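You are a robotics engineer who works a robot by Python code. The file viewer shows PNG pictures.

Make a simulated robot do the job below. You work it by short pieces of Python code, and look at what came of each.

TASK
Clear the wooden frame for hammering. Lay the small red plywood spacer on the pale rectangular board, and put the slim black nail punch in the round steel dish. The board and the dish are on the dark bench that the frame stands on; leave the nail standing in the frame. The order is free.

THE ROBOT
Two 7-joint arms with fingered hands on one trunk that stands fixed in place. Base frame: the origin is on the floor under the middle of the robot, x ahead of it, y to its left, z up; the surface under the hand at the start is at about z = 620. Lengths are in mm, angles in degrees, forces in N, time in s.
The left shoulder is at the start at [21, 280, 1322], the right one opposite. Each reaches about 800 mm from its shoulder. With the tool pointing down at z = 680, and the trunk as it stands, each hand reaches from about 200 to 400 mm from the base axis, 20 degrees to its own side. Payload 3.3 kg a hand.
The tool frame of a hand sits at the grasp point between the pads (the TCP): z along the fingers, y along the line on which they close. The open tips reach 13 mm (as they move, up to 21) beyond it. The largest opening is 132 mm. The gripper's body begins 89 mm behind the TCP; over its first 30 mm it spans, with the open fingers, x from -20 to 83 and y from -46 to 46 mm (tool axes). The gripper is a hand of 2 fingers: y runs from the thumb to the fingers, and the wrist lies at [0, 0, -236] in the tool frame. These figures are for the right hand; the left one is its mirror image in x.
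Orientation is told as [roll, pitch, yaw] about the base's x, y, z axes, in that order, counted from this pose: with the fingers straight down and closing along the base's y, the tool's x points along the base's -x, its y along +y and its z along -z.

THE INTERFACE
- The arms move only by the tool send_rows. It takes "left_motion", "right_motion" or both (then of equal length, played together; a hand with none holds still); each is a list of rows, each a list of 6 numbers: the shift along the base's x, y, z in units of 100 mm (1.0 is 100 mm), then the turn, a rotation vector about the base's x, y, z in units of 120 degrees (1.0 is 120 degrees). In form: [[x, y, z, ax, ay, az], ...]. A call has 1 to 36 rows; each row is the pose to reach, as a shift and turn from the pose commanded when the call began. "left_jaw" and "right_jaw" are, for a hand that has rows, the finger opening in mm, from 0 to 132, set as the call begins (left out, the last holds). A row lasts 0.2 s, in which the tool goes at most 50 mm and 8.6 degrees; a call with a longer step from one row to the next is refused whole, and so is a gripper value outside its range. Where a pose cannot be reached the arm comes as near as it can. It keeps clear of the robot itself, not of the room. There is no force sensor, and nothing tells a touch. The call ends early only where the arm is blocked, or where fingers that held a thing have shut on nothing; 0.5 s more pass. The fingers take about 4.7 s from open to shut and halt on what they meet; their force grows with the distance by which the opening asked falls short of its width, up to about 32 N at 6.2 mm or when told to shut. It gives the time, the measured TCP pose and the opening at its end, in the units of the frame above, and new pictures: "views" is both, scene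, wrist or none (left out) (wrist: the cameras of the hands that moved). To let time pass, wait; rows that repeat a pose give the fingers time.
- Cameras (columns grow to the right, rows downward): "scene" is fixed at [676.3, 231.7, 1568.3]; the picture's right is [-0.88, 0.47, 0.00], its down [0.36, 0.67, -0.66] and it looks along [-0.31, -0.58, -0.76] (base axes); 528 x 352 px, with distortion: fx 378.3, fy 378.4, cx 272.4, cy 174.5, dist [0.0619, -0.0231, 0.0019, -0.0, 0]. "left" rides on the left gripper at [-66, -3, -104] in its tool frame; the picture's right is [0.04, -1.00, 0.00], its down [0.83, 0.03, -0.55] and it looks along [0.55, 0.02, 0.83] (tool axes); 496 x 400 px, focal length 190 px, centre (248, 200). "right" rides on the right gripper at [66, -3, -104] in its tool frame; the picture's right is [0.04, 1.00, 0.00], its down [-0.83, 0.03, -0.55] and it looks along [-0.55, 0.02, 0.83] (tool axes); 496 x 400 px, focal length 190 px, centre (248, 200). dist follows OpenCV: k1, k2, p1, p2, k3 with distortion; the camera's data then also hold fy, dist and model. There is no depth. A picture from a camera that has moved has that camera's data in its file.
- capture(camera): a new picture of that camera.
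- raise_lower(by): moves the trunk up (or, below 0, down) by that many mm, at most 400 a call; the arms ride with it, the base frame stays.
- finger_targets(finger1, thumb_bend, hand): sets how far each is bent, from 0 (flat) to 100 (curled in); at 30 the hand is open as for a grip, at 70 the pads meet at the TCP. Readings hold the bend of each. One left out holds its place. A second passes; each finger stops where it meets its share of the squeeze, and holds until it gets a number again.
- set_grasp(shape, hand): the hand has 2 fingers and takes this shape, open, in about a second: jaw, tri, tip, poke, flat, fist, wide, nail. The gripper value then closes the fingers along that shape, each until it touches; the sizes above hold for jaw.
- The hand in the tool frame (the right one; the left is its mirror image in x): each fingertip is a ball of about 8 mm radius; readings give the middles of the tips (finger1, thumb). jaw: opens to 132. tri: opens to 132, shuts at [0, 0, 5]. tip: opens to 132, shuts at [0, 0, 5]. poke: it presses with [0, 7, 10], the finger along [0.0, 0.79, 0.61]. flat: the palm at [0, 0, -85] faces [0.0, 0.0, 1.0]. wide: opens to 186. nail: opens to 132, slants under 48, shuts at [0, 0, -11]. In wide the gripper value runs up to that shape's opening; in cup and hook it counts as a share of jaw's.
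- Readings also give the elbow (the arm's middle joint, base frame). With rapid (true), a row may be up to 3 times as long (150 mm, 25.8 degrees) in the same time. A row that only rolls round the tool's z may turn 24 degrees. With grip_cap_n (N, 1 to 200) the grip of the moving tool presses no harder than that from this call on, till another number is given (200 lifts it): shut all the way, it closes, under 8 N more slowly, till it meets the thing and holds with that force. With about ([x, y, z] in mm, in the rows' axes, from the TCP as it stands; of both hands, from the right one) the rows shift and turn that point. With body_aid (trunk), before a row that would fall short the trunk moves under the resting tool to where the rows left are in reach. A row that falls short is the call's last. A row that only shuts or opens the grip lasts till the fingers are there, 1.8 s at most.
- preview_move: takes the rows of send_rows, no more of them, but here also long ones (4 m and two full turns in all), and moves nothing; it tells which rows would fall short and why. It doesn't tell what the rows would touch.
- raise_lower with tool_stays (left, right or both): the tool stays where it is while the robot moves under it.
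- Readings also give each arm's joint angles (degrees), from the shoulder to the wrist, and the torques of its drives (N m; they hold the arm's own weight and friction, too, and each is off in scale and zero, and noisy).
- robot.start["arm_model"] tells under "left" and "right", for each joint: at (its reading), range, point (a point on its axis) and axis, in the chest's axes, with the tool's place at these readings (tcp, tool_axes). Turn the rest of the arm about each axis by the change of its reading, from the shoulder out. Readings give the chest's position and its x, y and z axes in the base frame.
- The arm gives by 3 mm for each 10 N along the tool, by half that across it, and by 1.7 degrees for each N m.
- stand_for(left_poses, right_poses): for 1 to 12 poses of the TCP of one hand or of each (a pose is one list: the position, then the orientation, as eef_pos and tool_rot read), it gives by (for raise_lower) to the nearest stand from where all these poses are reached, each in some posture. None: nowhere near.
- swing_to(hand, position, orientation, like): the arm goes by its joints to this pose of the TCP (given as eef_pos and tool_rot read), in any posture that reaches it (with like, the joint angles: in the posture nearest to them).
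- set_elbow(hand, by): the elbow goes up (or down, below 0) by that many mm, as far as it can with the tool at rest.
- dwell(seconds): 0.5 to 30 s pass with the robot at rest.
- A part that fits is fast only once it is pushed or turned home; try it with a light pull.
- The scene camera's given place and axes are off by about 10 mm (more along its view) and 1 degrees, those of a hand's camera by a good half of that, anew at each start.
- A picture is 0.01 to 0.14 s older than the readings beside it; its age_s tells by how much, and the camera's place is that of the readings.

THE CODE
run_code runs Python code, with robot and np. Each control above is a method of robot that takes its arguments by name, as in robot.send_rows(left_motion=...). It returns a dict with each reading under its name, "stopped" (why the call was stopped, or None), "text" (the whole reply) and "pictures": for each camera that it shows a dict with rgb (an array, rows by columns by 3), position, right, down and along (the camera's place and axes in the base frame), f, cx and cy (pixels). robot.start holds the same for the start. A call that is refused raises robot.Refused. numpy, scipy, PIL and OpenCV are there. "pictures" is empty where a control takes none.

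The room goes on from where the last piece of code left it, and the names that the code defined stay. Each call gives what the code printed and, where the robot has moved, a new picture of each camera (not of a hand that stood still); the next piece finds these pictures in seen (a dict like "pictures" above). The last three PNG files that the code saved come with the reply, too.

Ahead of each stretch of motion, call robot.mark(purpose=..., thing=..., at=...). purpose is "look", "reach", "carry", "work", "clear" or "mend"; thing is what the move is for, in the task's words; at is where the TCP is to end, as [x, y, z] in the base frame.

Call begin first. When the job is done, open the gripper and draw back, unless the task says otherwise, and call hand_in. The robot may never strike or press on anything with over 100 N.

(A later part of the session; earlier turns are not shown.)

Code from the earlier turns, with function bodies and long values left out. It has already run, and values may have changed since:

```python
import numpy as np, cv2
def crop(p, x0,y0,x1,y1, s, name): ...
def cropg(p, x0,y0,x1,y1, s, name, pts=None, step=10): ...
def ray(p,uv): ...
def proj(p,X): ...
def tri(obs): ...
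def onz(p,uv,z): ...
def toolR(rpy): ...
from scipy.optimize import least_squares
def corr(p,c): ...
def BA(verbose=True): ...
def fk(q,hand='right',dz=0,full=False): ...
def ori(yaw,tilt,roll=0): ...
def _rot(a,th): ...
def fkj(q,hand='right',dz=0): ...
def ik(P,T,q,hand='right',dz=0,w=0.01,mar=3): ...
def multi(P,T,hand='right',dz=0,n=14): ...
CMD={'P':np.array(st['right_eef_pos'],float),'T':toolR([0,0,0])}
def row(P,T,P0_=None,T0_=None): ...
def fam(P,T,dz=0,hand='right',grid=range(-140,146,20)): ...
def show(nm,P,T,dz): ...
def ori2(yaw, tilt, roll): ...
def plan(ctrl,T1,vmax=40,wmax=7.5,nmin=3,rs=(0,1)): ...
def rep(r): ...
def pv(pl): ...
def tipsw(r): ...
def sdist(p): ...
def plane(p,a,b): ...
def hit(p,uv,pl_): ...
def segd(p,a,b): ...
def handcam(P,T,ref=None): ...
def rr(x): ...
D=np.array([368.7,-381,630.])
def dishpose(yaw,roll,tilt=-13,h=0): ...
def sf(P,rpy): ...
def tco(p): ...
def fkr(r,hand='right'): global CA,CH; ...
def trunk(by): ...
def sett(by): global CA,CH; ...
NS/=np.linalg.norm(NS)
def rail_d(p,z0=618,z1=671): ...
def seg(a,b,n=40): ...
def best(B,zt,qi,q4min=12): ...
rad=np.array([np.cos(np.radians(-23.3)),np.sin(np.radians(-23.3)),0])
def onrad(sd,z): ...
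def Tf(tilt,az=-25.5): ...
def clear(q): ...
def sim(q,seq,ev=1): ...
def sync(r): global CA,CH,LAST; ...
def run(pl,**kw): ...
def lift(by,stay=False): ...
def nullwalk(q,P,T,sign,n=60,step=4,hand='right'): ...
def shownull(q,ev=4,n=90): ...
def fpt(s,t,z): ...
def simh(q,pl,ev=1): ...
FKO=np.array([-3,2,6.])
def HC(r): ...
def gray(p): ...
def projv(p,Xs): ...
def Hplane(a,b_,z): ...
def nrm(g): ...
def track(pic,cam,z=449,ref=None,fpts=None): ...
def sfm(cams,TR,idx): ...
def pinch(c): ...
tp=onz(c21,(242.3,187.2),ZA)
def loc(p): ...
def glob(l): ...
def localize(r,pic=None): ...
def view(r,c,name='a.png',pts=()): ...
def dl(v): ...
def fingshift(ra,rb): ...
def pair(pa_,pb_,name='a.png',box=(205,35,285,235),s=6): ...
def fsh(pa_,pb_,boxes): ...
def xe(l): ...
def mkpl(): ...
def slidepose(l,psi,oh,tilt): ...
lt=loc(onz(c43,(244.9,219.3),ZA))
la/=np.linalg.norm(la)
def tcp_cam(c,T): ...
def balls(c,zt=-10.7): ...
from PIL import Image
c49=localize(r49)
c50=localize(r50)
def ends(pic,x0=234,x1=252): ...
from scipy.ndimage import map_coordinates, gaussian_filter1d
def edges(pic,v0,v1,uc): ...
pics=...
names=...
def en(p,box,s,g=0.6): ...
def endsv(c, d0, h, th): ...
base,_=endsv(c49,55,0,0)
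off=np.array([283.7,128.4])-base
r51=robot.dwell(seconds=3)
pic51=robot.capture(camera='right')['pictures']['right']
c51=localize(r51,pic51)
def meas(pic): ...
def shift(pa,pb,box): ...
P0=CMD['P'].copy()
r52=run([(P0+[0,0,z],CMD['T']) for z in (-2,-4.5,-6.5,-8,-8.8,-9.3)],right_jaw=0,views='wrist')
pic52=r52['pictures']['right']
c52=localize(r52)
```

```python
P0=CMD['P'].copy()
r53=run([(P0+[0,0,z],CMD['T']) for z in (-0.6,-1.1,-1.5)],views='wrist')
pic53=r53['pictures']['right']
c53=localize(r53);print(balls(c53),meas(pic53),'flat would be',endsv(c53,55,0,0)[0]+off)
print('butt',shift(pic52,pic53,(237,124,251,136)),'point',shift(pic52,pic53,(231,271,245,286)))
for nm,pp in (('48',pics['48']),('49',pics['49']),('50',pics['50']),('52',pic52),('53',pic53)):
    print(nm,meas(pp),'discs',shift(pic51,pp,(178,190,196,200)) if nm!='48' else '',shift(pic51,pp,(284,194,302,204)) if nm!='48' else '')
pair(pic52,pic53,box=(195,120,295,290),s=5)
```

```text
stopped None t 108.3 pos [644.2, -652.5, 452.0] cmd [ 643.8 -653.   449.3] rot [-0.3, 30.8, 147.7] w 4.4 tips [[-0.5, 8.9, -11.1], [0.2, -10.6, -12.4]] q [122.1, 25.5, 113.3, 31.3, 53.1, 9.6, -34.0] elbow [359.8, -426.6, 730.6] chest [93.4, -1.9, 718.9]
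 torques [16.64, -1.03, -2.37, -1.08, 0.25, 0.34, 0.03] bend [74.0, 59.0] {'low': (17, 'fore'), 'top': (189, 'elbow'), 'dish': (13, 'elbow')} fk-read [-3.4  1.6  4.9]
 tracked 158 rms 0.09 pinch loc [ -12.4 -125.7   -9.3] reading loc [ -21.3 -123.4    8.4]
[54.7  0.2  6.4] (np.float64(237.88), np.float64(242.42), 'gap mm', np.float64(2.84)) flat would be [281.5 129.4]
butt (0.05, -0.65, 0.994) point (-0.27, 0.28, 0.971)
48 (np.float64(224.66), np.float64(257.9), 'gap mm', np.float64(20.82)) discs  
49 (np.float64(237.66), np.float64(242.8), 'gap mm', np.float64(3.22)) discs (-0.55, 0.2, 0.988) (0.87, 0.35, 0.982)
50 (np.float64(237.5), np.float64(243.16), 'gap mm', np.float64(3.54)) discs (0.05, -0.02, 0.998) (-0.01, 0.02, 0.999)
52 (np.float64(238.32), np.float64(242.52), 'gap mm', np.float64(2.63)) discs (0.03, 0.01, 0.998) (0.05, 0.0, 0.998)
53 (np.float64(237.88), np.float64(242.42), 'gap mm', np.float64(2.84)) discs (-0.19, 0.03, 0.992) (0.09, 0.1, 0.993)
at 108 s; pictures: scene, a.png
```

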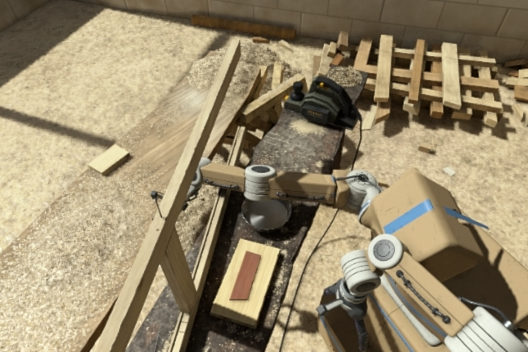

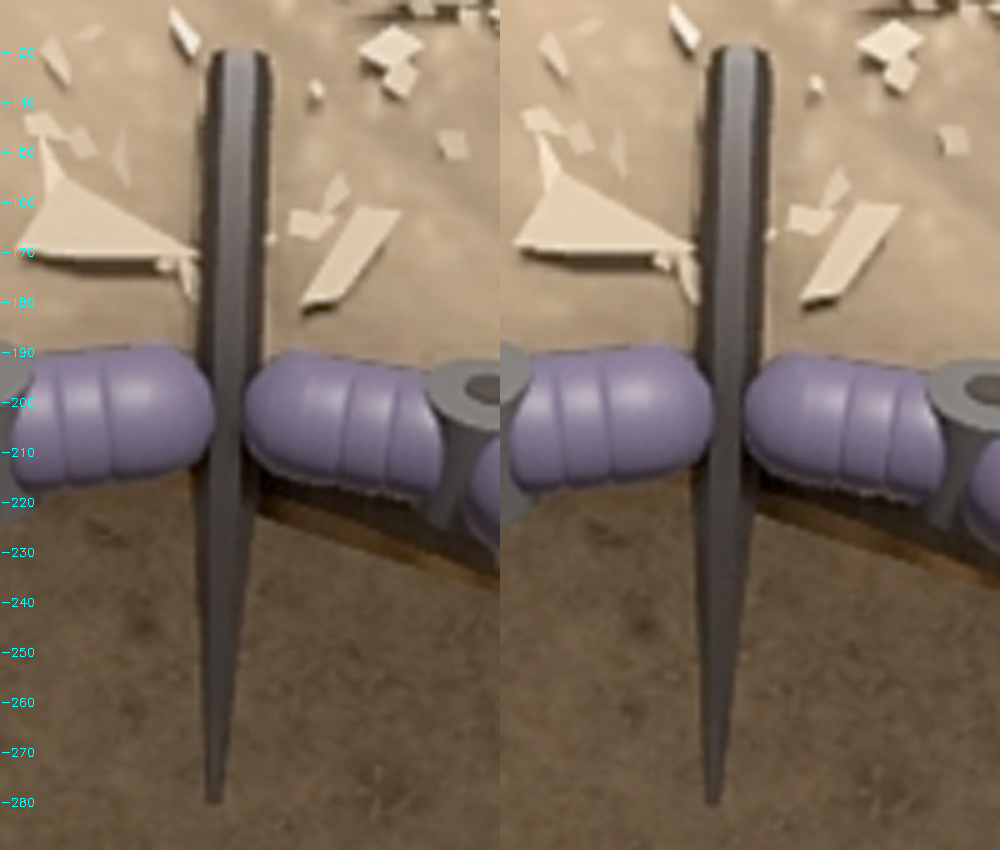

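```python
def outline(pic,u,v0=180,v1=228):
    g=pic['rgb'].astype(float)+1e-3
    b=(g[...,2]-g[...,1])[v0:v1,u-1:u+2].mean(1)
    vs=np.arange(0,v1-v0-1,0.02);bb=np.interp(vs,np.arange(len(b)),b)
    lum=g[v0:v1,u-1:u+2,0].mean(1);ll=map_coordinates(lum,[vs],order=3);d=np.gradient(ll)
    top=vs[vs<16][np.argmin(d[vs<16])]+v0
    m=vs[bb>2]+v0
    return round(float(top),2),round(float(m.max()),2)
def grooves(pic,u0,u1,v):
    g=pic['rgb'].astype(float).sum(2)[v-2:v+3].mean(0);us=np.arange(u0,u1,0.02);p=map_coordinates(g-gaussian_filter1d(g,2),[us],order=3)
    from scipy.signal import find_peaks
    return [round(float(us[i]),2) for i in find_peaks(-p,height=8)[0]]
allp={'49':pics['49'],'51':pic51,'52':pic52,'53':pic53}
for nm,pp in allp.items():
    print(nm,'L',outline(pp,208),outline(pp,224),'R',outline(pp,256),outline(pp,272),'grooves',grooves(pp,203,225,200),grooves(pp,255,278,203),'prox discs',shift(pic51,pp,(108,218,134,234)),shift(pic51,pp,(337,224,361,238)),'body',shift(pic51,pp,(150,380,350,396)))
Image.fromarray(np.vstack([en(p_,(170,182,310,226),7) for p_ in allp.values()])).save('a.png')
```

```text
49 L (189.44, 216.86) (188.8, 215.32) R (180.6, 216.48) (192.44, 217.98) grooves [205.68, 215.12] [264.98, 274.42] prox discs (-1.13, 0.25, 0.992) (1.34, 0.39, 0.985) body (0.05, 0.02, 0.999)
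51 L (189.44, 216.48) (188.42, 214.64) R (180.8, 214.78) (192.3, 217.22) grooves [206.32, 215.82] [263.96, 273.32] prox discs (0.0, 0.0, 1.0) (0.0, 0.0, 1.0) body (0.0, 0.0, 1.0)
52 L (189.42, 216.32) (188.42, 214.58) R (180.66, 214.78) (192.32, 217.18) grooves [206.34, 215.84] [264.0, 273.42] prox discs (0.02, 0.02, 0.998) (0.06, 0.03, 0.998) body (0.15, 0.01, 0.999)
53 L (189.42, 216.62) (188.56, 214.82) R (180.54, 215.24) (192.4, 217.1) grooves [206.06, 215.64] [264.1, 273.7] prox discs (-0.34, 0.11, 0.995) (0.22, 0.1, 0.993) body (0.05, 0.01, 0.999)
at 108 s; pictures: a.png
```

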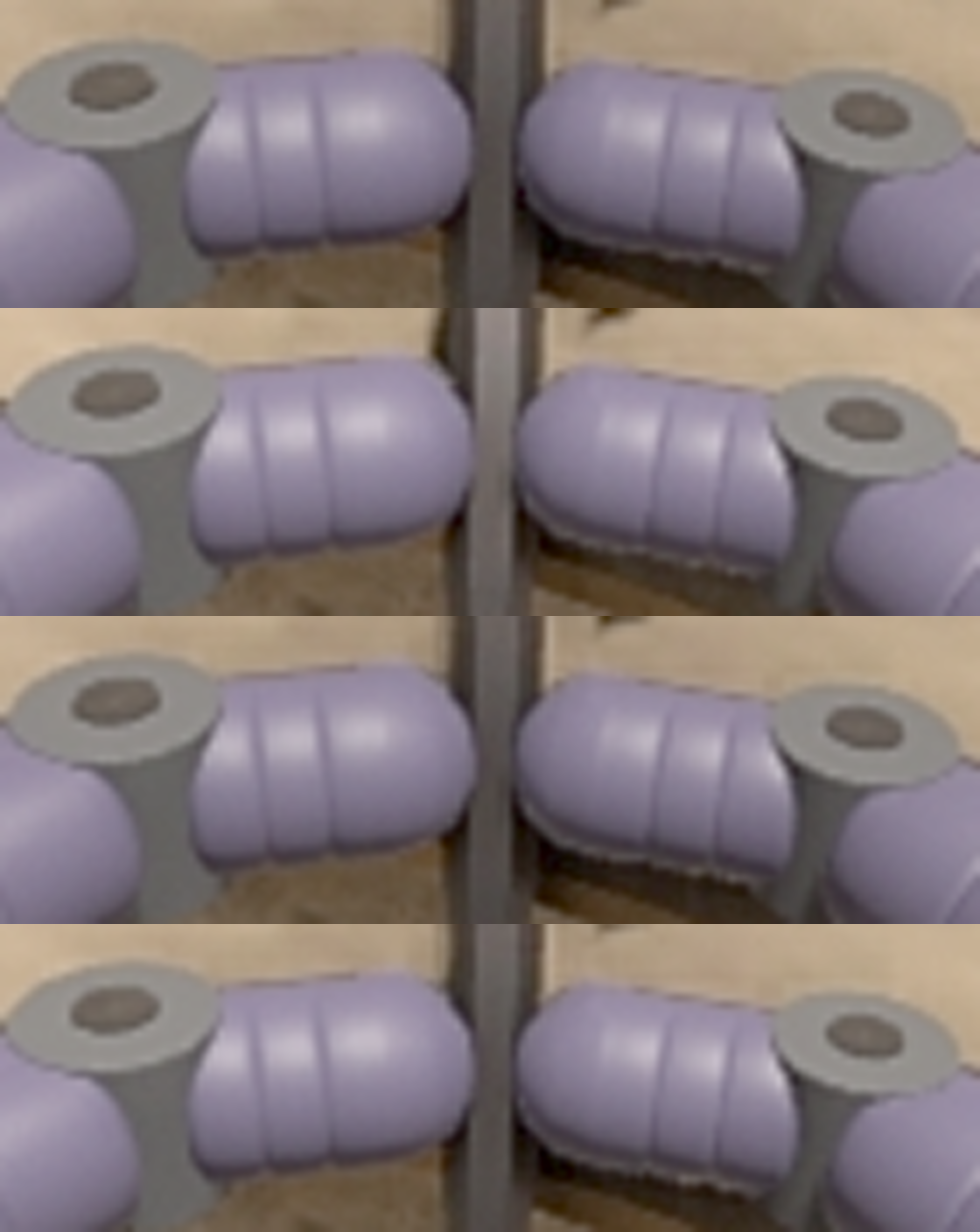

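```python
P0=CMD['P'].copy()
ra=run([(P0+[0,0,1.5],CMD['T']),(P0+[0,0,3.0],CMD['T'])],views='wrist')
def state(r,ref=None):
    pp=r['pictures']['right'] if r['pictures'] else robot.capture(camera='right')['pictures']['right']
    c=localize(r,pp)
    gl,gr=grooves(pp,203,225,200),grooves(pp,255,278,203)
    print(' balls',balls(c),'grooves',gl,gr,'gap',round(3.0+(np.mean(gr)-np.mean(gl)-57.57)*0.6,2),'flat would be',endsv(c,56,0,0)[0]+off)
    return pp,c
pic54,c54=state(ra)
r55=run([(P0+[0,0,3.0],CMD['T'])]*3,grip_cap_n=9,views='wrist')
pic55,c55=state(r55)
for pp in (pic54,pic55): print('butt',128.97+shift(pic52,pp,(237,124,251,136))[1],'point',280.1+shift(pic52,pp,(231,271,245,286))[1])
pair(pic54,pic55,box=(195,120,295,290),s=5)
```

```text
stopped None t 109.3 pos [644.2, -653.3, 451.9] cmd [ 643.8 -653.   452.3] rot [-0.2, 30.7, 147.6] w 3.4 tips [[-0.5, 8.9, -11.1], [0.6, -11.2, -10.7]] q [122.4, 25.5, 113.2, 31.3, 53.3, 9.8, -33.9] elbow [358.7, -427.9, 729.9] chest [93.7, -2.2, 718.7]
 torques [21.17, -2.33, -3.19, -1.69, -0.5, -0.26, 0.03] bend [74.0, 59.0] {'low': (18, 'fore'), 'top': (188, 'elbow'), 'dish': (14, 'elbow')} fk-read [-3.2  2.3  6.4]
 tracked 160 rms 0.09 pinch loc [ -12.3 -125.8   -8.4] reading loc [ -20.3 -123.8    7.7]
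 balls [54.7  0.1  7.3] grooves [206.6, 216.06] [263.94, 273.28] gap 2.83 flat would be [279.5 128.3]
stopped None t 109.9 pos [644.4, -653.2, 452.2] cmd [ 643.8 -653.   452.3] rot [-0.3, 30.8, 147.7] w 2.9 tips [[-0.5, 8.9, -11.1], [0.6, -11.2, -10.7]] q [122.4, 25.5, 113.2, 31.3, 53.3, 9.7, -33.9] elbow [358.7, -427.9, 729.9] chest [93.7, -2.2, 718.7]
 torques [21.16, -2.05, -3.08, -1.68, -0.46, -0.17, 0.02] bend [74.0, 59.0] {'low': (18, 'fore'), 'top': (188, 'elbow'), 'dish': (14, 'elbow')} fk-read [-3.   2.3  6.3]
 tracked 161 rms 0.1 pinch loc [ -12.1 -125.6   -8.1] reading loc [ -20.2 -123.7    8. ]
 balls [54.9  0.4  7.6] grooves [207.26, 216.78] [264.02, 273.4] gap 2.47 flat would be [279.6 128.8]
butt 128.47 point 279.57000000000005
butt 128.41 point 279.49
at 110 s; pictures: scene, a.png
```

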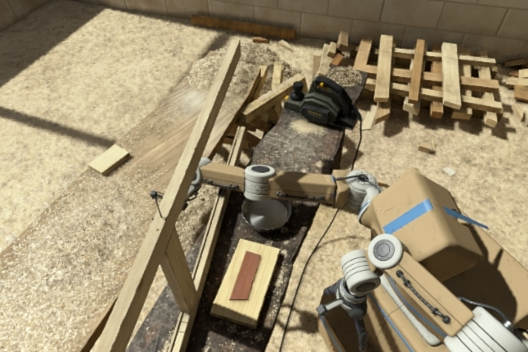

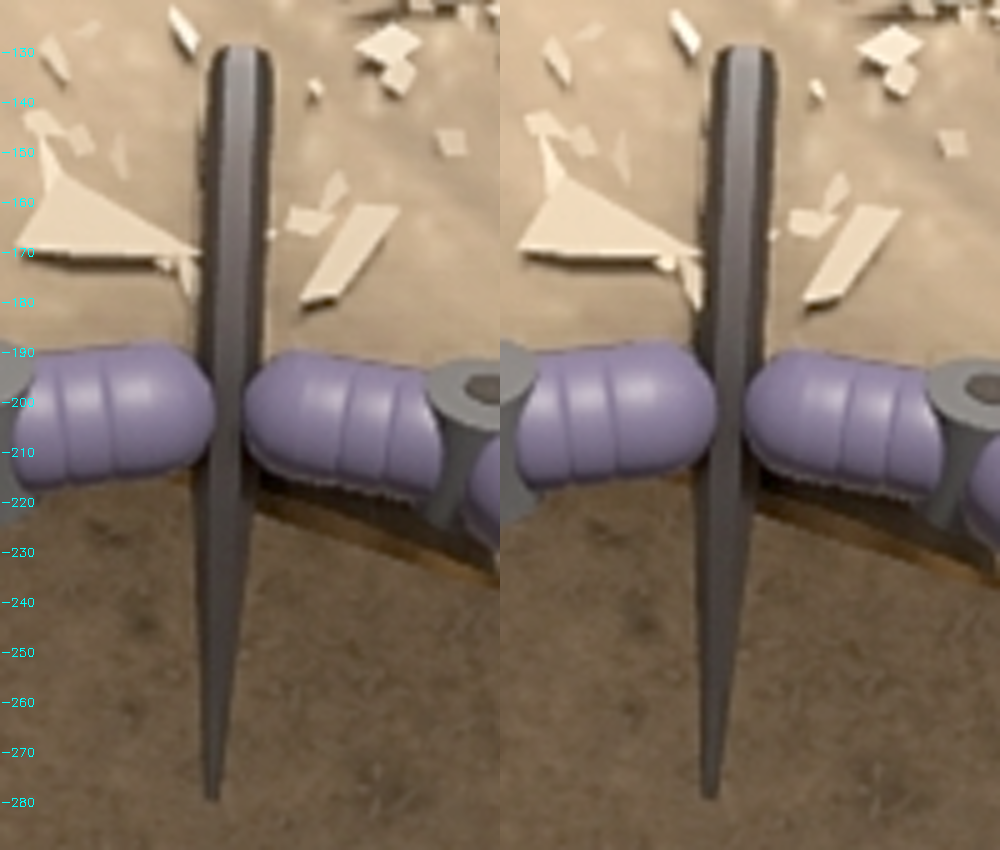

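```python
P0=CMD['P'].copy()
robot.mark(purpose='carry',thing='black nail punch',at=list(P0+[0,0,9]))
r56=run([(P0+[0,0,z],CMD['T']) for z in (1,2.5,4.5,7,9)],views='wrist')
pic56,c56=state(r56)
def pfit(pp,c,ths=(-10,-5,0,3,6,9,12)):
    vb=128.97+shift(pic52,pp,(237,124,251,136))[1];vp=280.1+shift(pic52,pp,(231,271,245,286))[1]
    print('butt',vb,'point',vp,'width at butt',np.diff(edges(pp,int(vb+4),int(vb+12),lambda v:243.)[:2]))
    for th in ths:
        s=least_squares(lambda x:endsv(c,x[0],x[1],np.radians(th))[0]+off-[vp,vb],[55,balls(c)[2]-8])
        print(th,s.x,'butt h',round(endsv(c,*s.x,np.radians(th))[1],1),'below balls',round(balls(c)[2]-s.x[1],1))
pfit(pic56,c56)
pair(pic55,pic56,box=(195,120,295,290),s=5)
```

```text
stopped None t 111.2 pos [643.4, -651.7, 459.4] cmd [ 643.8 -653.   461.3] rot [-0.3, 30.8, 147.7] w 2.9 tips [[-0.5, 8.9, -11.1], [0.6, -11.2, -10.7]] q [123.6, 24.8, 112.0, 32.6, 54.2, 9.4, -34.2] elbow [360.2, -427.8, 738.1] chest [93.7, -2.2, 718.7]
 torques [21.35, -2.28, -3.24, -1.64, -0.45, -0.14, 0.04] bend [74.0, 60.0] {'low': (26, 'fore'), 'top': (183, 'elbow'), 'dish': (20, 'elbow')} fk-read [-2.5  1.5  7.7]
 tracked 168 rms 0.1 pinch loc [ -13.1 -125.5    0.3] reading loc [ -21.7 -122.8   15.2]
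 balls [53.9  0.3 16. ] grooves [207.36, 216.82] [264.02, 273.4] gap 2.43 flat would be [273.  131.3]
butt 128.63 point 278.82000000000005 width at butt [13.2]
-10 [52.4 12.9] butt h 20.8 below balls 3.1
-5 [53.8  9.9] butt h 13.8 below balls 6.1
0 [55.3  7.8] butt h 7.8 below balls 8.2
3 [56.2  7. ] butt h 4.6 below balls 9.0
6 [57.1  6.5] butt h 1.8 below balls 9.5
9 [58.   6.4] butt h -0.7 below balls 9.6
12 [58.9  6.7] butt h -2.8 below balls 9.3
at 111 s; pictures: scene, right, a.png
```

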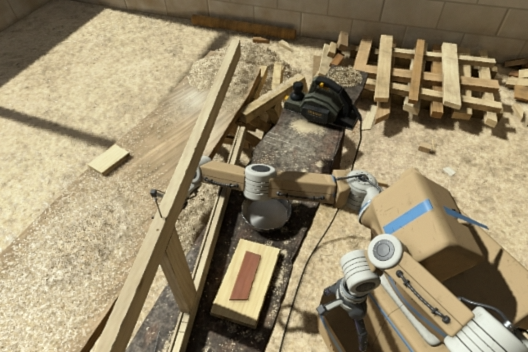

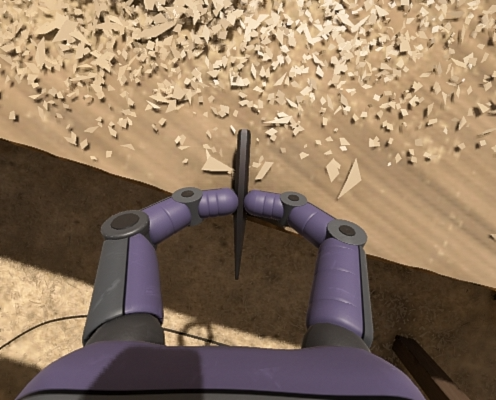

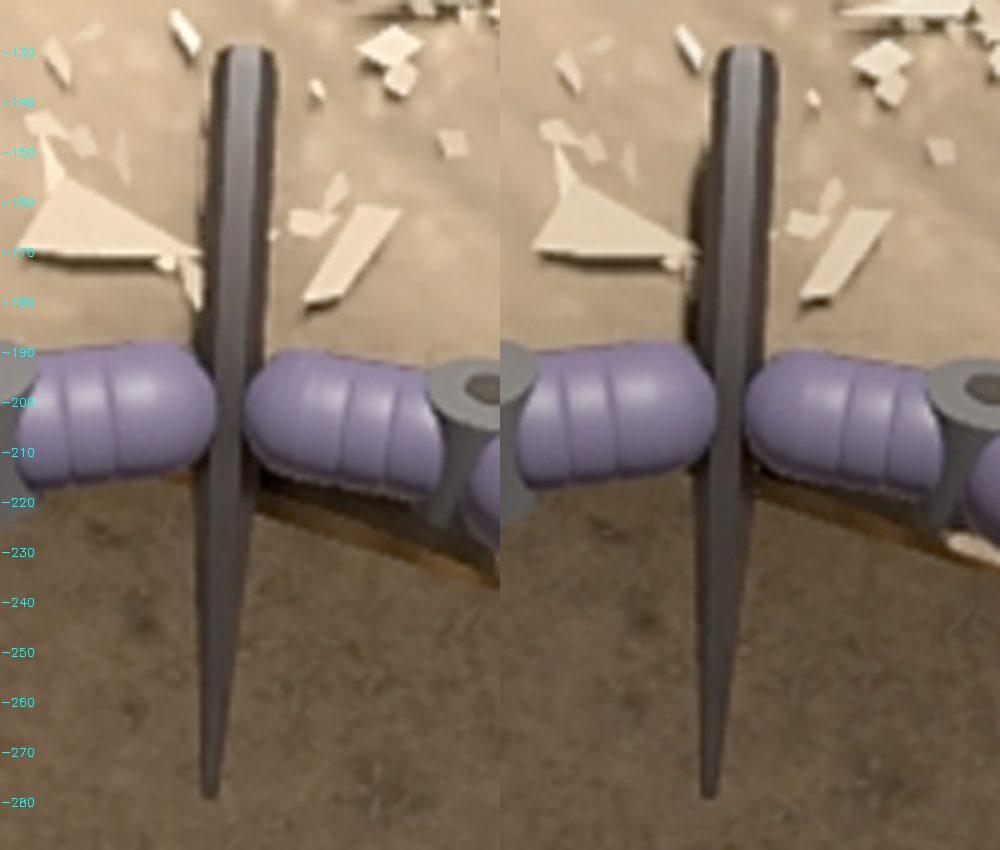

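```python
r57=robot.dwell(seconds=4);sync(r57)
pic57,c57=state(r57)
print('butt',shift(pic56,pic57,(238,124,252,136)),'point',shift(pic56,pic57,(231,268,243,283)),'taper',shift(pic56,pic57,(231,230,248,265)))
print('55->56 butt',shift(pic55,pic56,(239,124,252,136)),'point',shift(pic55,pic56,(233,270,241,282)),'taper',shift(pic55,pic56,(231,230,248,265)))
for pp in (pic54,pic55,pic56,pic57):
    print([round(float(np.diff(edges(pp,a,b,lambda v:244-(v-128)*7/151)[:2])[0]),2) for a,b in ((133,143),(228,234),(236,244),(250,258),(264,272))])
pair(pic56,pic57,box=(195,120,295,290),s=5)
```

```text
stopped None t 115.2 pos [643.3, -651.7, 459.3] cmd [ 643.8 -653.   461.3] rot [-0.3, 30.8, 147.7] w 2.9 tips [[-0.5, 8.9, -11.1], [0.6, -11.2, -10.7]] q [123.6, 24.8, 112.1, 32.6, 54.2, 9.5, -34.1] elbow [360.7, -426.3, 738.1] chest [93.7, -2.2, 718.7]
 torques [21.01, -1.95, -3.27, -1.74, -0.47, -0.23, 0.02] bend [74.0, 60.0] {'low': (26, 'fore'), 'top': (183, 'elbow'), 'dish': (20, 'elbow')} fk-read [-2.5  1.9  7.4]
 tracked 168 rms 0.1 pinch loc [ -13.2 -125.6    0.1] reading loc [ -21.8 -122.8   15.1]
 balls [53.8  0.2 15.8] grooves [207.4, 216.84] [264.02, 273.4] gap 2.41 flat would be [272.9 131.1]
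butt (-0.0, 0.0, 1.0) point (-0.02, -0.06, 0.995) taper (0.02, -0.02, 0.995)
55->56 butt (0.19, 0.17, 0.986) point (-0.1, -0.45, 0.968) taper (-0.15, -0.89, 0.986)
[13.5, 10.95, 9.8, 7.0, 5.25]
[13.45, 10.9, 9.65, 7.05, 5.05]
[13.45, 10.85, 9.5, 7.25, 5.0]
[13.45, 10.9, 9.5, 7.25, 5.0]
at 115 s; pictures: scene, a.png
```

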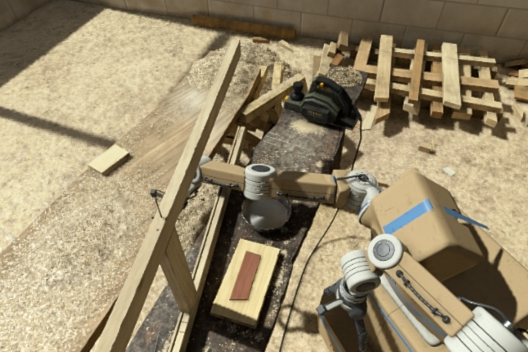

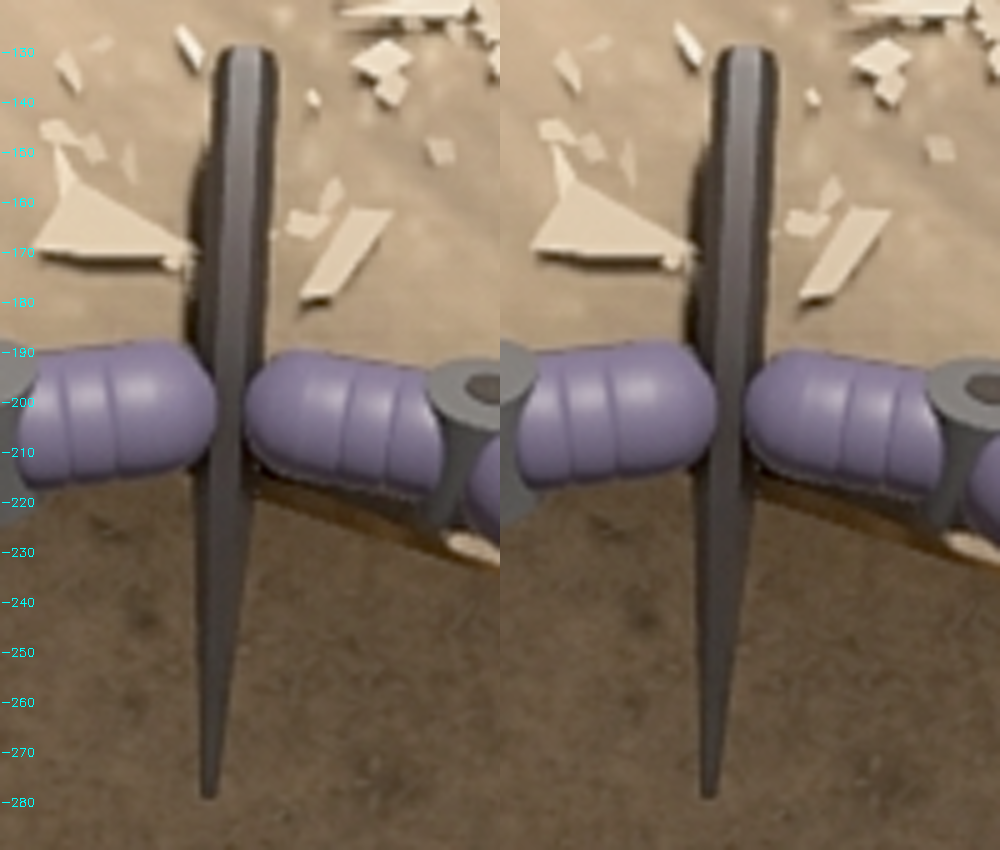

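```python
am=robot.start['arm_model']['right']
print(am if not isinstance(am,dict) else {k:v for k,v in am.items()})
q=np.array(LAST['right_joint angles'])
P,T,pts,_=fkj(q)
print([ (np.round(p),round(sdist(p))) for p in pts], sdist(P), NS, rad, tp, FKO)
for k in names:
    v=globals()[k];print(k,v['time'],v['right_eef_pos'],v['right_tool_rot'],v['right_joint angles'],v['right_elbow'],v['chest position'],v['trunk travel left (down, up)'])
```

```text
{'at': [125.35, -11.16, 115.2, 93.22, 70.43, 33.15, 99.83], 'range': [[-66.0, 170.0], [-23.0, 147.0], [-147.0, 147.0], [2.0, 144.0], [-84.0, 84.0], [-115.0, 115.0], [-172.0, 172.0]], 'point': [[15.4, -212.2, 1.3], [15.4, -278.3, 1.4], [85.1, -261.3, 51.2], [258.8, -246.8, 160.5], [350.2, -420.5, 121.8], [389.0, -414.0, 62.9], [389.6, -414.1, 7.9]], 'axis': [[0.0, -1.0, 0.0015], [0.5814, -0.0012, -0.8136], [0.7982, 0.1943, 0.5702], [0.4591, 0.4165, -0.7847], [0.8189, 0.1441, 0.5556], [-0.1708, 0.9853, -0.0038], [0.0109, -0.0019, -0.9999]], 'slides': [False, False, False, False, False, False, False], 'tcp': [391.6, -414.5, -173.4], 'tool_axes': [[-0.9999, -0.0001, -0.0109], [-0.0001, 1.0, -0.002], [0.0109, -0.0019, -0.9999]]}
[(array([ 108., -214.,  713.]), 451), (array([ 108., -280.,  713.]), 412), (array([ 187., -317.,  724.]), 327), (array([ 361., -426.,  738.]), 122), (array([ 497., -572.,  726.]), -74), (array([ 537., -586.,  669.]), -115), (array([ 561., -601.,  622.]), -143)] -236.16888498896992 [ 0.8 -0.6  0. ] [ 0.9 -0.4  0. ] [ 712.8 -547.1  453.6] [-3.  2.  6.]
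st 0.0 [400.7, -416.3, 1142.2] [0.1, 0.1, 0.0] [125.4, -11.2, 115.2, 93.2, 70.4, 33.2, 99.8] [268.3, -249.1, 1479.0] [6.2, -3.3, 1321.4] [-603.0, 157.0]
r1 2.6 [552.6, -369.5, 1071.9] [0.0, -22.0, 53.8] [105.8, 12.7, 135.2, 40.8, 74.8, 25.1, 74.0] [294.3, -365.7, 1378.6] [6.7, -3.8, 1321.4] [-603.0, 157.0]
r2 4.0 [564.7, -353.7, 1012.5] [0.0, -22.0, 53.8] [96.8, 13.4, 141.2, 33.5, 68.3, 25.1, 74.4] [299.0, -367.5, 1333.5] [5.9, -3.2, 1321.7] [-603.0, 157.0]
r3 5.6 [564.8, -353.8, 1012.6] [0.0, -22.0, 53.8] [96.8, 13.4, 141.1, 33.5, 68.3, 25.1, 74.3] [299.0, -367.5, 1333.5] [6.0, -3.2, 1321.7] [-603.0, 157.0]
r4 8.6 [493.7, -232.1, 940.1] [0.3, -22.1, 46.9] [99.6, -19.7, 134.6, 82.5, 57.7, -7.0, 69.2] [302.1, -200.5, 1347.3] [6.5, -0.6, 1320.7] [-603.0, 157.0]
r6 13.3 [504.3, -221.2, 654.1] [0.0, -22.2, 47.1] [100.4, -17.9, 140.9, 79.7, 50.4, -7.3, 68.2] [322.3, -208.2, 1081.0] [18.9, 0.4, 1072.5] [-353.0, 407.0]
r7 14.8 [506.8, -222.5, 655.1] [-0.1, -22.4, 47.0] [100.4, -17.7, 140.9, 79.4, 50.3, -7.2, 68.4] [319.6, -208.9, 1081.6] [19.3, 0.4, 1072.4] [-353.0, 407.0]
r10 23.0 [601.0, -251.5, 1049.2] [-14.6, 12.7, 141.3] [103.2, -17.6, 122.9, 51.8, 60.5, 12.9, -2.2] [303.4, -216.1, 1372.2] [6.4, -1.3, 1320.9] [-605.0, 156.0]
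r11 24.9 [609.5, -248.9, 1013.3] [-14.7, 12.6, 141.2] [97.7, -15.0, 124.4, 44.9, 56.6, 13.7, -0.4] [306.2, -229.2, 1345.5] [6.3, -1.3, 1320.9] [-605.0, 156.0]
r12 26.4 [609.6, -249.3, 1013.4] [-14.7, 12.6, 141.1] [97.7, -15.0, 124.4, 44.8, 56.6, 13.7, -0.4] [308.5, -228.3, 1344.3] [6.3, -1.3, 1320.9] [-605.0, 156.0]
LAST 115.2 [643.3, -651.7, 459.3] [-0.3, 30.8, 147.7] [123.6, 24.8, 112.1, 32.6, 54.2, 9.5, -34.1] [360.7, -426.3, 738.1] [93.7, -2.2, 718.7] [-1.0, 760.0]
r14 32.7 [435.2, -421.8, 989.6] [-0.2, 33.0, 154.6] [15.9, 33.2, -25.0, 115.8, 68.7, -101.4, 76.5] [112.3, -431.1, 1088.2] [4.9, -3.5, 1323.4] [-604.0, 157.0]
r16 39.4 [638.1, -508.9, 652.2] [0.1, 46.1, 154.6] [45.3, 5.3, 28.1, 46.4, 13.0, -37.6, 71.7] [243.3, -319.3, 869.9] [19.0, -1.5, 1072.1] [-354.0, 407.0]
r19 47.1 [694.3, -532.3, 564.7] [0.0, 38.2, 154.2] [101.7, 9.2, 122.0, 34.1, 34.4, 6.7, -32.6] [351.5, -353.4, 860.6] [51.7, -0.8, 883.2] [-164.0, 597.0]
r21 52.5 [708.3, -543.2, 486.9] [-0.1, 32.5, 151.3] [127.6, 8.8, 116.4, 41.3, 48.9, 13.6, -33.0] [387.5, -348.8, 761.2] [93.9, -1.9, 718.7] [-1.0, 760.0]
r22 53.5 [714.9, -547.4, 465.2] [-0.1, 32.5, 151.3] [123.8, 12.2, 119.3, 33.9, 46.6, 16.0, -31.4] [384.1, -366.3, 740.1] [93.9, -1.9, 718.7] [-1.0, 760.0]
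r23 54.0 [715.8, -547.0, 461.4] [-0.1, 32.5, 151.4] [123.3, 12.7, 119.8, 32.8, 46.3, 16.4, -31.2] [388.5, -366.5, 735.7] [93.8, -1.8, 718.8] [-1.0, 760.0]
r24 55.7 [715.8, -547.2, 461.1] [-0.1, 32.5, 151.3] [123.2, 12.7, 119.8, 32.9, 46.2, 16.2, -31.2] [388.5, -366.5, 735.7] [93.9, -1.9, 718.7] [-1.0, 760.0]
r25 56.8 [705.4, -542.0, 462.2] [-0.2, 32.5, 151.4] [124.7, 7.8, 116.0, 43.0, 47.3, 10.2, -32.7] [392.0, -344.0, 747.4] [93.9, -1.8, 718.7] [-1.0, 760.0]
r26 58.4 [693.5, -536.8, 461.3] [-0.1, 32.5, 151.3] [125.8, 3.5, 113.6, 52.1, 48.1, 5.4, -34.8] [393.3, -324.0, 755.7] [93.8, -1.7, 718.8] [-1.0, 760.0]
r27 59.4 [693.2, -536.5, 462.6] [-0.1, 32.5, 151.3] [125.7, 3.7, 113.7, 51.7, 48.1, 5.6, -34.7] [395.6, -324.0, 751.5] [93.9, -1.8, 718.7] [-1.0, 760.0]
r28 60.8 [712.8, -546.2, 459.9] [-0.1, 32.5, 151.3] [123.1, 11.6, 118.1, 34.4, 46.8, 14.5, -30.5] [383.5, -360.6, 737.7] [93.7, -1.7, 718.8] [-1.0, 760.0]
r29 61.6 [714.8, -547.9, 460.0] [-0.1, 32.5, 151.3] [123.0, 11.9, 118.3, 34.0, 46.8, 14.8, -30.5] [385.7, -365.0, 737.3] [93.7, -1.8, 718.7] [-1.0, 760.0]
r30 63.3 [714.4, -546.8, 470.5] [-0.1, 32.5, 151.4] [124.4, 11.7, 117.6, 34.5, 47.9, 15.1, -30.6] [385.3, -363.0, 741.5] [93.9, -1.9, 718.7] [-1.0, 760.0]
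r31 64.7 [727.0, -554.1, 507.1] [0.2, 36.9, 151.4] [127.2, 10.1, 114.7, 36.5, 47.0, 12.9, -30.5] [387.0, -358.8, 758.8] [93.9, -1.8, 718.7] [-1.0, 760.0]
r32 66.6 [710.9, -545.7, 462.0] [0.0, 32.5, 151.0] [123.4, 9.9, 115.6, 37.0, 48.0, 12.6, -29.3] [389.0, -356.7, 741.4] [93.9, -1.8, 718.7] [-1.0, 760.0]
r33 68.1 [710.5, -544.2, 460.5] [0.0, 32.5, 151.0] [123.3, 9.9, 115.6, 37.1, 47.9, 12.4, -29.3] [392.3, -351.4, 738.0] [93.9, -1.8, 718.7] [-1.0, 760.0]
r34 71.1 [678.0, -565.8, 462.2] [0.0, 32.5, 151.0] [125.0, 6.8, 110.3, 51.7, 50.8, 2.6, -35.5] [392.2, -342.2, 751.6] [93.8, -1.8, 718.7] [-1.0, 760.0]
r35 72.1 [678.1, -565.7, 462.1] [0.0, 32.5, 151.0] [125.0, 6.8, 110.3, 51.7, 50.8, 2.6, -35.5] [392.2, -342.2, 751.6] [93.8, -1.8, 718.7] [-1.0, 760.0]
r36 74.9 [712.0, -585.2, 464.5] [-0.2, 36.9, 151.5] [121.8, 14.1, 113.6, 35.3, 45.7, 6.8, -31.3] [381.9, -377.2, 733.8] [93.8, -1.9, 718.7] [-1.0, 760.0]
r37 75.5 [711.9, -584.2, 464.8] [-0.1, 37.2, 151.5] [121.7, 13.7, 113.5, 35.8, 45.5, 6.3, -31.3] [384.3, -375.7, 733.5] [93.5, -1.7, 718.9] [-1.0, 760.0]
r38 77.3 [711.1, -584.8, 465.5] [-0.1, 37.1, 151.6] [121.8, 13.7, 113.3, 36.0, 45.7, 6.2, -31.4] [386.0, -373.8, 732.4] [93.6, -1.7, 718.8] [-1.0, 760.0]
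r39 78.6 [711.5, -585.7, 473.2] [-0.1, 36.9, 151.6] [122.8, 14.0, 113.0, 35.5, 46.5, 7.1, -31.3] [384.5, -378.1, 736.8] [93.8, -1.9, 718.7] [-1.0, 760.0]
r40 80.7 [679.4, -566.9, 459.7] [0.0, 31.0, 154.4] [124.1, 10.4, 109.7, 45.0, 54.1, 3.7, -35.9] [386.0, -357.9, 744.6] [93.8, -1.9, 718.8] [-1.0, 760.0]
r41 81.9 [679.3, -566.9, 459.7] [0.0, 31.0, 154.4] [124.1, 10.4, 109.7, 45.0, 54.1, 3.7, -35.9] [386.0, -357.9, 744.6] [93.8, -1.9, 718.8] [-1.0, 760.0]
r42 86.2 [609.8, -629.2, 460.4] [-0.2, 28.9, 145.0] [126.7, 13.1, 107.1, 57.7, 55.9, 1.3, -40.3] [380.9, -373.5, 759.5] [93.7, -2.0, 718.7] [-1.0, 760.0]
r43 87.3 [609.8, -629.2, 460.3] [-0.2, 28.9, 145.0] [126.7, 13.1, 107.1, 57.7, 55.9, 1.3, -40.3] [380.9, -373.5, 759.5] [93.7, -2.0, 718.7] [-1.0, 760.0]
r45 97.3 [642.1, -653.4, 476.8] [-0.3, 30.8, 147.7] [125.9, 25.2, 112.2, 32.6, 55.2, 11.5, -34.9] [356.1, -429.5, 746.1] [93.7, -2.2, 718.7] [-1.0, 760.0]
r46 98.8 [642.9, -652.3, 450.1] [-0.3, 30.8, 147.6] [122.3, 25.3, 113.4, 31.9, 53.0, 9.5, -34.4] [358.5, -430.5, 733.3] [93.7, -2.2, 718.7] [-1.0, 760.0]
r48 99.3 [643.3, -652.3, 449.8] [-0.3, 30.8, 147.7] [122.2, 25.1, 113.3, 32.3, 52.9, 9.1, -34.5] [361.8, -427.7, 731.5] [93.7, -2.1, 718.8] [-1.0, 760.0]
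r49 101.7 [644.4, -652.5, 450.5] [-0.2, 30.8, 147.7] [121.8, 25.7, 114.0, 30.8, 52.7, 10.0, -34.1] [359.9, -431.9, 727.6] [93.4, -1.9, 718.8] [-1.0, 760.0]
r50 103.1 [644.6, -653.2, 460.3] [-0.3, 30.8, 147.7] [123.5, 25.7, 113.1, 31.0, 53.9, 10.6, -34.1] [360.0, -429.6, 735.6] [93.7, -2.2, 718.7] [-1.0, 760.0]
r_ 103.1 [644.6, -653.2, 460.3] [-0.3, 30.8, 147.7] [123.5, 25.7, 113.1, 31.0, 53.9, 10.6, -34.1] [360.0, -429.6, 735.6] [93.7, -2.2, 718.7] [-1.0, 760.0]
at 115 s; pictures: none, as the robot has not moved
```

```python
Pg=CMD['P'].copy();dirb=np.r_[D[:2]-Pg[:2],0];dirb/=np.linalg.norm(dirb)
def onback(sd,z):
    p=Pg+dirb*(sd-sdist(Pg))/(-(dirb@NS));p[2]=z;return p
def planfrom(P,T,ctrl,T1,**k):
    sv=dict(CMD);CMD['P'],CMD['T']=P,T
    pl=plan(ctrl,T1,**k);CMD.update(sv);return pl
q=np.array(LAST['right_joint angles'])
A1=onback(-214,566);TA=Tf(38.5,-32)
pl1=plan([Pg+[0,0,55],A1],TA,vmax=14)
print('rows',len(pl1));q=sim(q,[(p+FKO,t,-603) for p,t in pl1],2)
print('trunk');q=sim(q,[(A1+FKO,TA,b) for b in np.linspace(-603,-440,9)],4)
B2=onback(-150,652);TB=Tf(45,-31)
pl2=planfrom(A1,TA,[onback(-195,615),B2],TB,vmax=15)
print('rows',len(pl2));q=sim(q,[(p+FKO,t,-440) for p,t in pl2],3)
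print('trunk');q=sim(q,[(B2+FKO,TB,b) for b in np.linspace(-440,-250,9)],2)
qB=q.copy();shownull(q,ev=6)
sync(LAST)
pv(pl1)
```

```text
rows 10
-603 [ 641. -651.  474.] [123  26 113  30  54  12 -34] 0.0 {'low': (30, 'fore'), 'top': (182, 'elbow'), 'dish': (22, 'elbow')}
-603 [ 640. -650.  495.] [126  22 109  38  55   7 -36] 0.0 {'low': (47, 'wrist'), 'top': (167, 'wrist'), 'dish': (39, 'elbow')}
-603 [ 636. -646.  521.] [129  18 105  47  57   3 -39] 0.0 {'low': (50, 'wrist'), 'top': (142, 'wrist'), 'dish': (53, 'upper')}
-603 [ 630. -641.  546.] [132  13 102  56  58   0 -42] 0.0 {'low': (51, 'wrist'), 'top': (119, 'wrist'), 'dish': (64, 'upper')}
-603 [ 624. -634.  566.] [134  10  99  62  59  -3 -44] 0.0 {'low': (54, 'wrist'), 'top': (101, 'wrist'), 'dish': (72, 'upper')}
-603 [ 622. -632.  572.] [135   9  99  64  60  -3 -45] 0.0 {'low': (54, 'hand'), 'top': (96, 'wrist'), 'dish': (75, 'upper')}
trunk
-603.0 [ 622. -632.  572.] [135   9  99  64  60  -3 -45] 0.0 {'low': (54, 'hand'), 'top': (96, 'wrist'), 'dish': (75, 'upper')}
-521.5 [ 622. -632.  572.] [118  11 107  58  49  -6 -41] 0.0 {'low': (54, 'hand'), 'top': (95, 'wrist'), 'dish': (122, 'elbow')}
-440.0 [ 622. -632.  572.] [101  16 115  44  39  -4 -34] 0.0 {'low': (54, 'hand'), 'top': (94, 'fore'), 'dish': (127, 'wrist')}
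rows 10
-440 [ 620. -630.  578.] [102  14 114  47  40  -6 -35] 0.0 {'low': (55, 'hand'), 'top': (90, 'fore'), 'dish': (127, 'wrist')}
-440 [ 609. -620.  607.] [107   8 111  62  41 -12 -40] 0.0 {'low': (55, 'hand'), 'top': (66, 'wrist'), 'dish': (127, 'wrist')}
-440 [ 591. -602.  638.] [111   1 109  77  44 -19 -45] 0.0 {'low': (51, 'hand'), 'top': (42, 'wrist'), 'dish': (124, 'hand')}
-440 [ 576. -587.  658.] [114  -4 107  87  46 -23 -49] 0.0 {'low': (46, 'hand'), 'top': (35, 'wrist'), 'dish': (117, 'hand')}
trunk
-440.0 [ 576. -587.  658.] [114  -4 107  87  46 -23 -49] 0.0 {'low': (46, 'hand'), 'top': (35, 'wrist'), 'dish': (117, 'hand')}
-392.5 [ 576. -587.  658.] [105  -3 112  82  39 -24 -45] 0.0 {'low': (46, 'hand'), 'top': (36, 'wrist'), 'dish': (117, 'hand')}
-345.0 [ 576. -587.  658.] [ 98  -1 117  76  31 -25 -40] 0.0 {'low': (46, 'hand'), 'top': (37, 'wrist'), 'dish': (117, 'hand')}
-297.5 [ 576. -587.  658.] [ 90   2 121  68  24 -23 -36] 0.0 {'low': (46, 'hand'), 'top': (40, 'wrist'), 'dish': (117, 'hand')}
-250.0 [ 576. -587.  658.] [ 82   5 125  57  18 -20 -33] 0.0 {'low': (46, 'hand'), 'top': (42, 'wrist'), 'dish': (117, 'hand')}
1 [ 82   5 125  57  18 -20 -33] [ 314. -328.  992.] {'low': (46, 'hand'), 'top': (42, 'wrist'), 'dish': (117, 'hand')}
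1 [ 87  11 140  58  13 -17 -48] [ 314. -350. 1014.] {'low': (46, 'hand'), 'top': (39, 'wrist'), 'dish': (117, 'hand')}
1 [ 89  13 146  58  12 -16 -53] [ 313. -359. 1021.] {'low': (46, 'hand'), 'top': (39, 'wrist'), 'dish': (117, 'hand')}
-1 [ 82   5 125  57  18 -20 -33] [ 314. -328.  992.] {'low': (46, 'hand'), 'top': (42, 'wrist'), 'dish': (117, 'hand')}
-1 [ 75   1 110  57  21 -25 -17] [ 308. -312.  967.] {'low': (46, 'hand'), 'top': (48, 'wrist'), 'dish': (117, 'hand')}
-1 [ 68  -1  94  56  22 -29  -1] [ 296. -302.  939.] {'low': (46, 'hand'), 'top': (56, 'wrist'), 'dish': (117, 'hand')}
-1 [ 60  -2  79  57  22 -34  15] [ 281. -300.  912.] {'low': (46, 'hand'), 'top': (68, 'wrist'), 'dish': (117, 'hand')}
-1 [ 53   0  64  57  20 -39  32] [ 262. -305.  887.] {'low': (46, 'hand'), 'top': (79, 'wrist'), 'dish': (117, 'hand')}
-1 [ 46   3  51  57  16 -42  50] [ 241. -317.  866.] {'low': (46, 'hand'), 'top': (84, 'wrist'), 'dish': (117, 'hand')}
-1 [ 40   8  39  58  11 -45  68] [ 220. -337.  851.] {'low': (46, 'hand'), 'top': (85, 'wrist'), 'dish': (117, 'hand')}
-1 [ 35  14  27  58   4 -47  86] [ 201. -362.  845.] {'low': (46, 'hand'), 'top': (85, 'wrist'), 'dish': (117, 'hand')}
-1 [ 32  21  16  58  -4 -47 104] [ 187. -391.  847.] {'low': (46, 'hand'), 'top': (85, 'wrist'), 'dish': (117, 'hand')}
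-1 [ 31  28   4  58 -10 -45 123] [ 178. -420.  857.] {'low': (46, 'hand'), 'top': (85, 'wrist'), 'dish': (117, 'hand')}
-1 [ 33  36  -9  58 -16 -43 140] [ 175. -446.  874.] {'low': (46, 'hand'), 'top': (82, 'wrist'), 'dish': (117, 'hand')}
-1 [ 36  42 -24  57 -20 -39 157] [ 177. -466.  896.] {'low': (46, 'hand'), 'top': (72, 'wrist'), 'dish': (117, 'hand')}
-1 [ 42  47 -41  57 -22 -35 171] [ 184. -481.  919.] {'low': (46, 'hand'), 'top': (61, 'wrist'), 'dish': (117, 'hand')}
stopped None t 115.2 pos [643.3, -651.7, 459.3] cmd [ 643.8 -653.   461.3] rot [-0.3, 30.8, 147.7] w 2.9 tips [[-0.5, 8.9, -11.1], [0.6, -11.2, -10.7]] q [123.6, 24.8, 112.1, 32.6, 54.2, 9.5, -34.1] elbow [360.7, -426.3, 738.1] chest [93.7, -2.2, 718.7]
 torques [21.01, -1.95, -3.27, -1.74, -0.47, -0.23, 0.02] bend [74.0, 60.0] {'low': (26, 'fore'), 'top': (183, 'elbow'), 'dish': (20, 'elbow')} fk-read [-2.5  1.9  7.4]
every row is in reach
right fingertips at the last pose, as now bent (base frame): [[614.0, -638.0, 575.0], [625.0, -621.0, 575.0]]
at 115 s; pictures: scene
```

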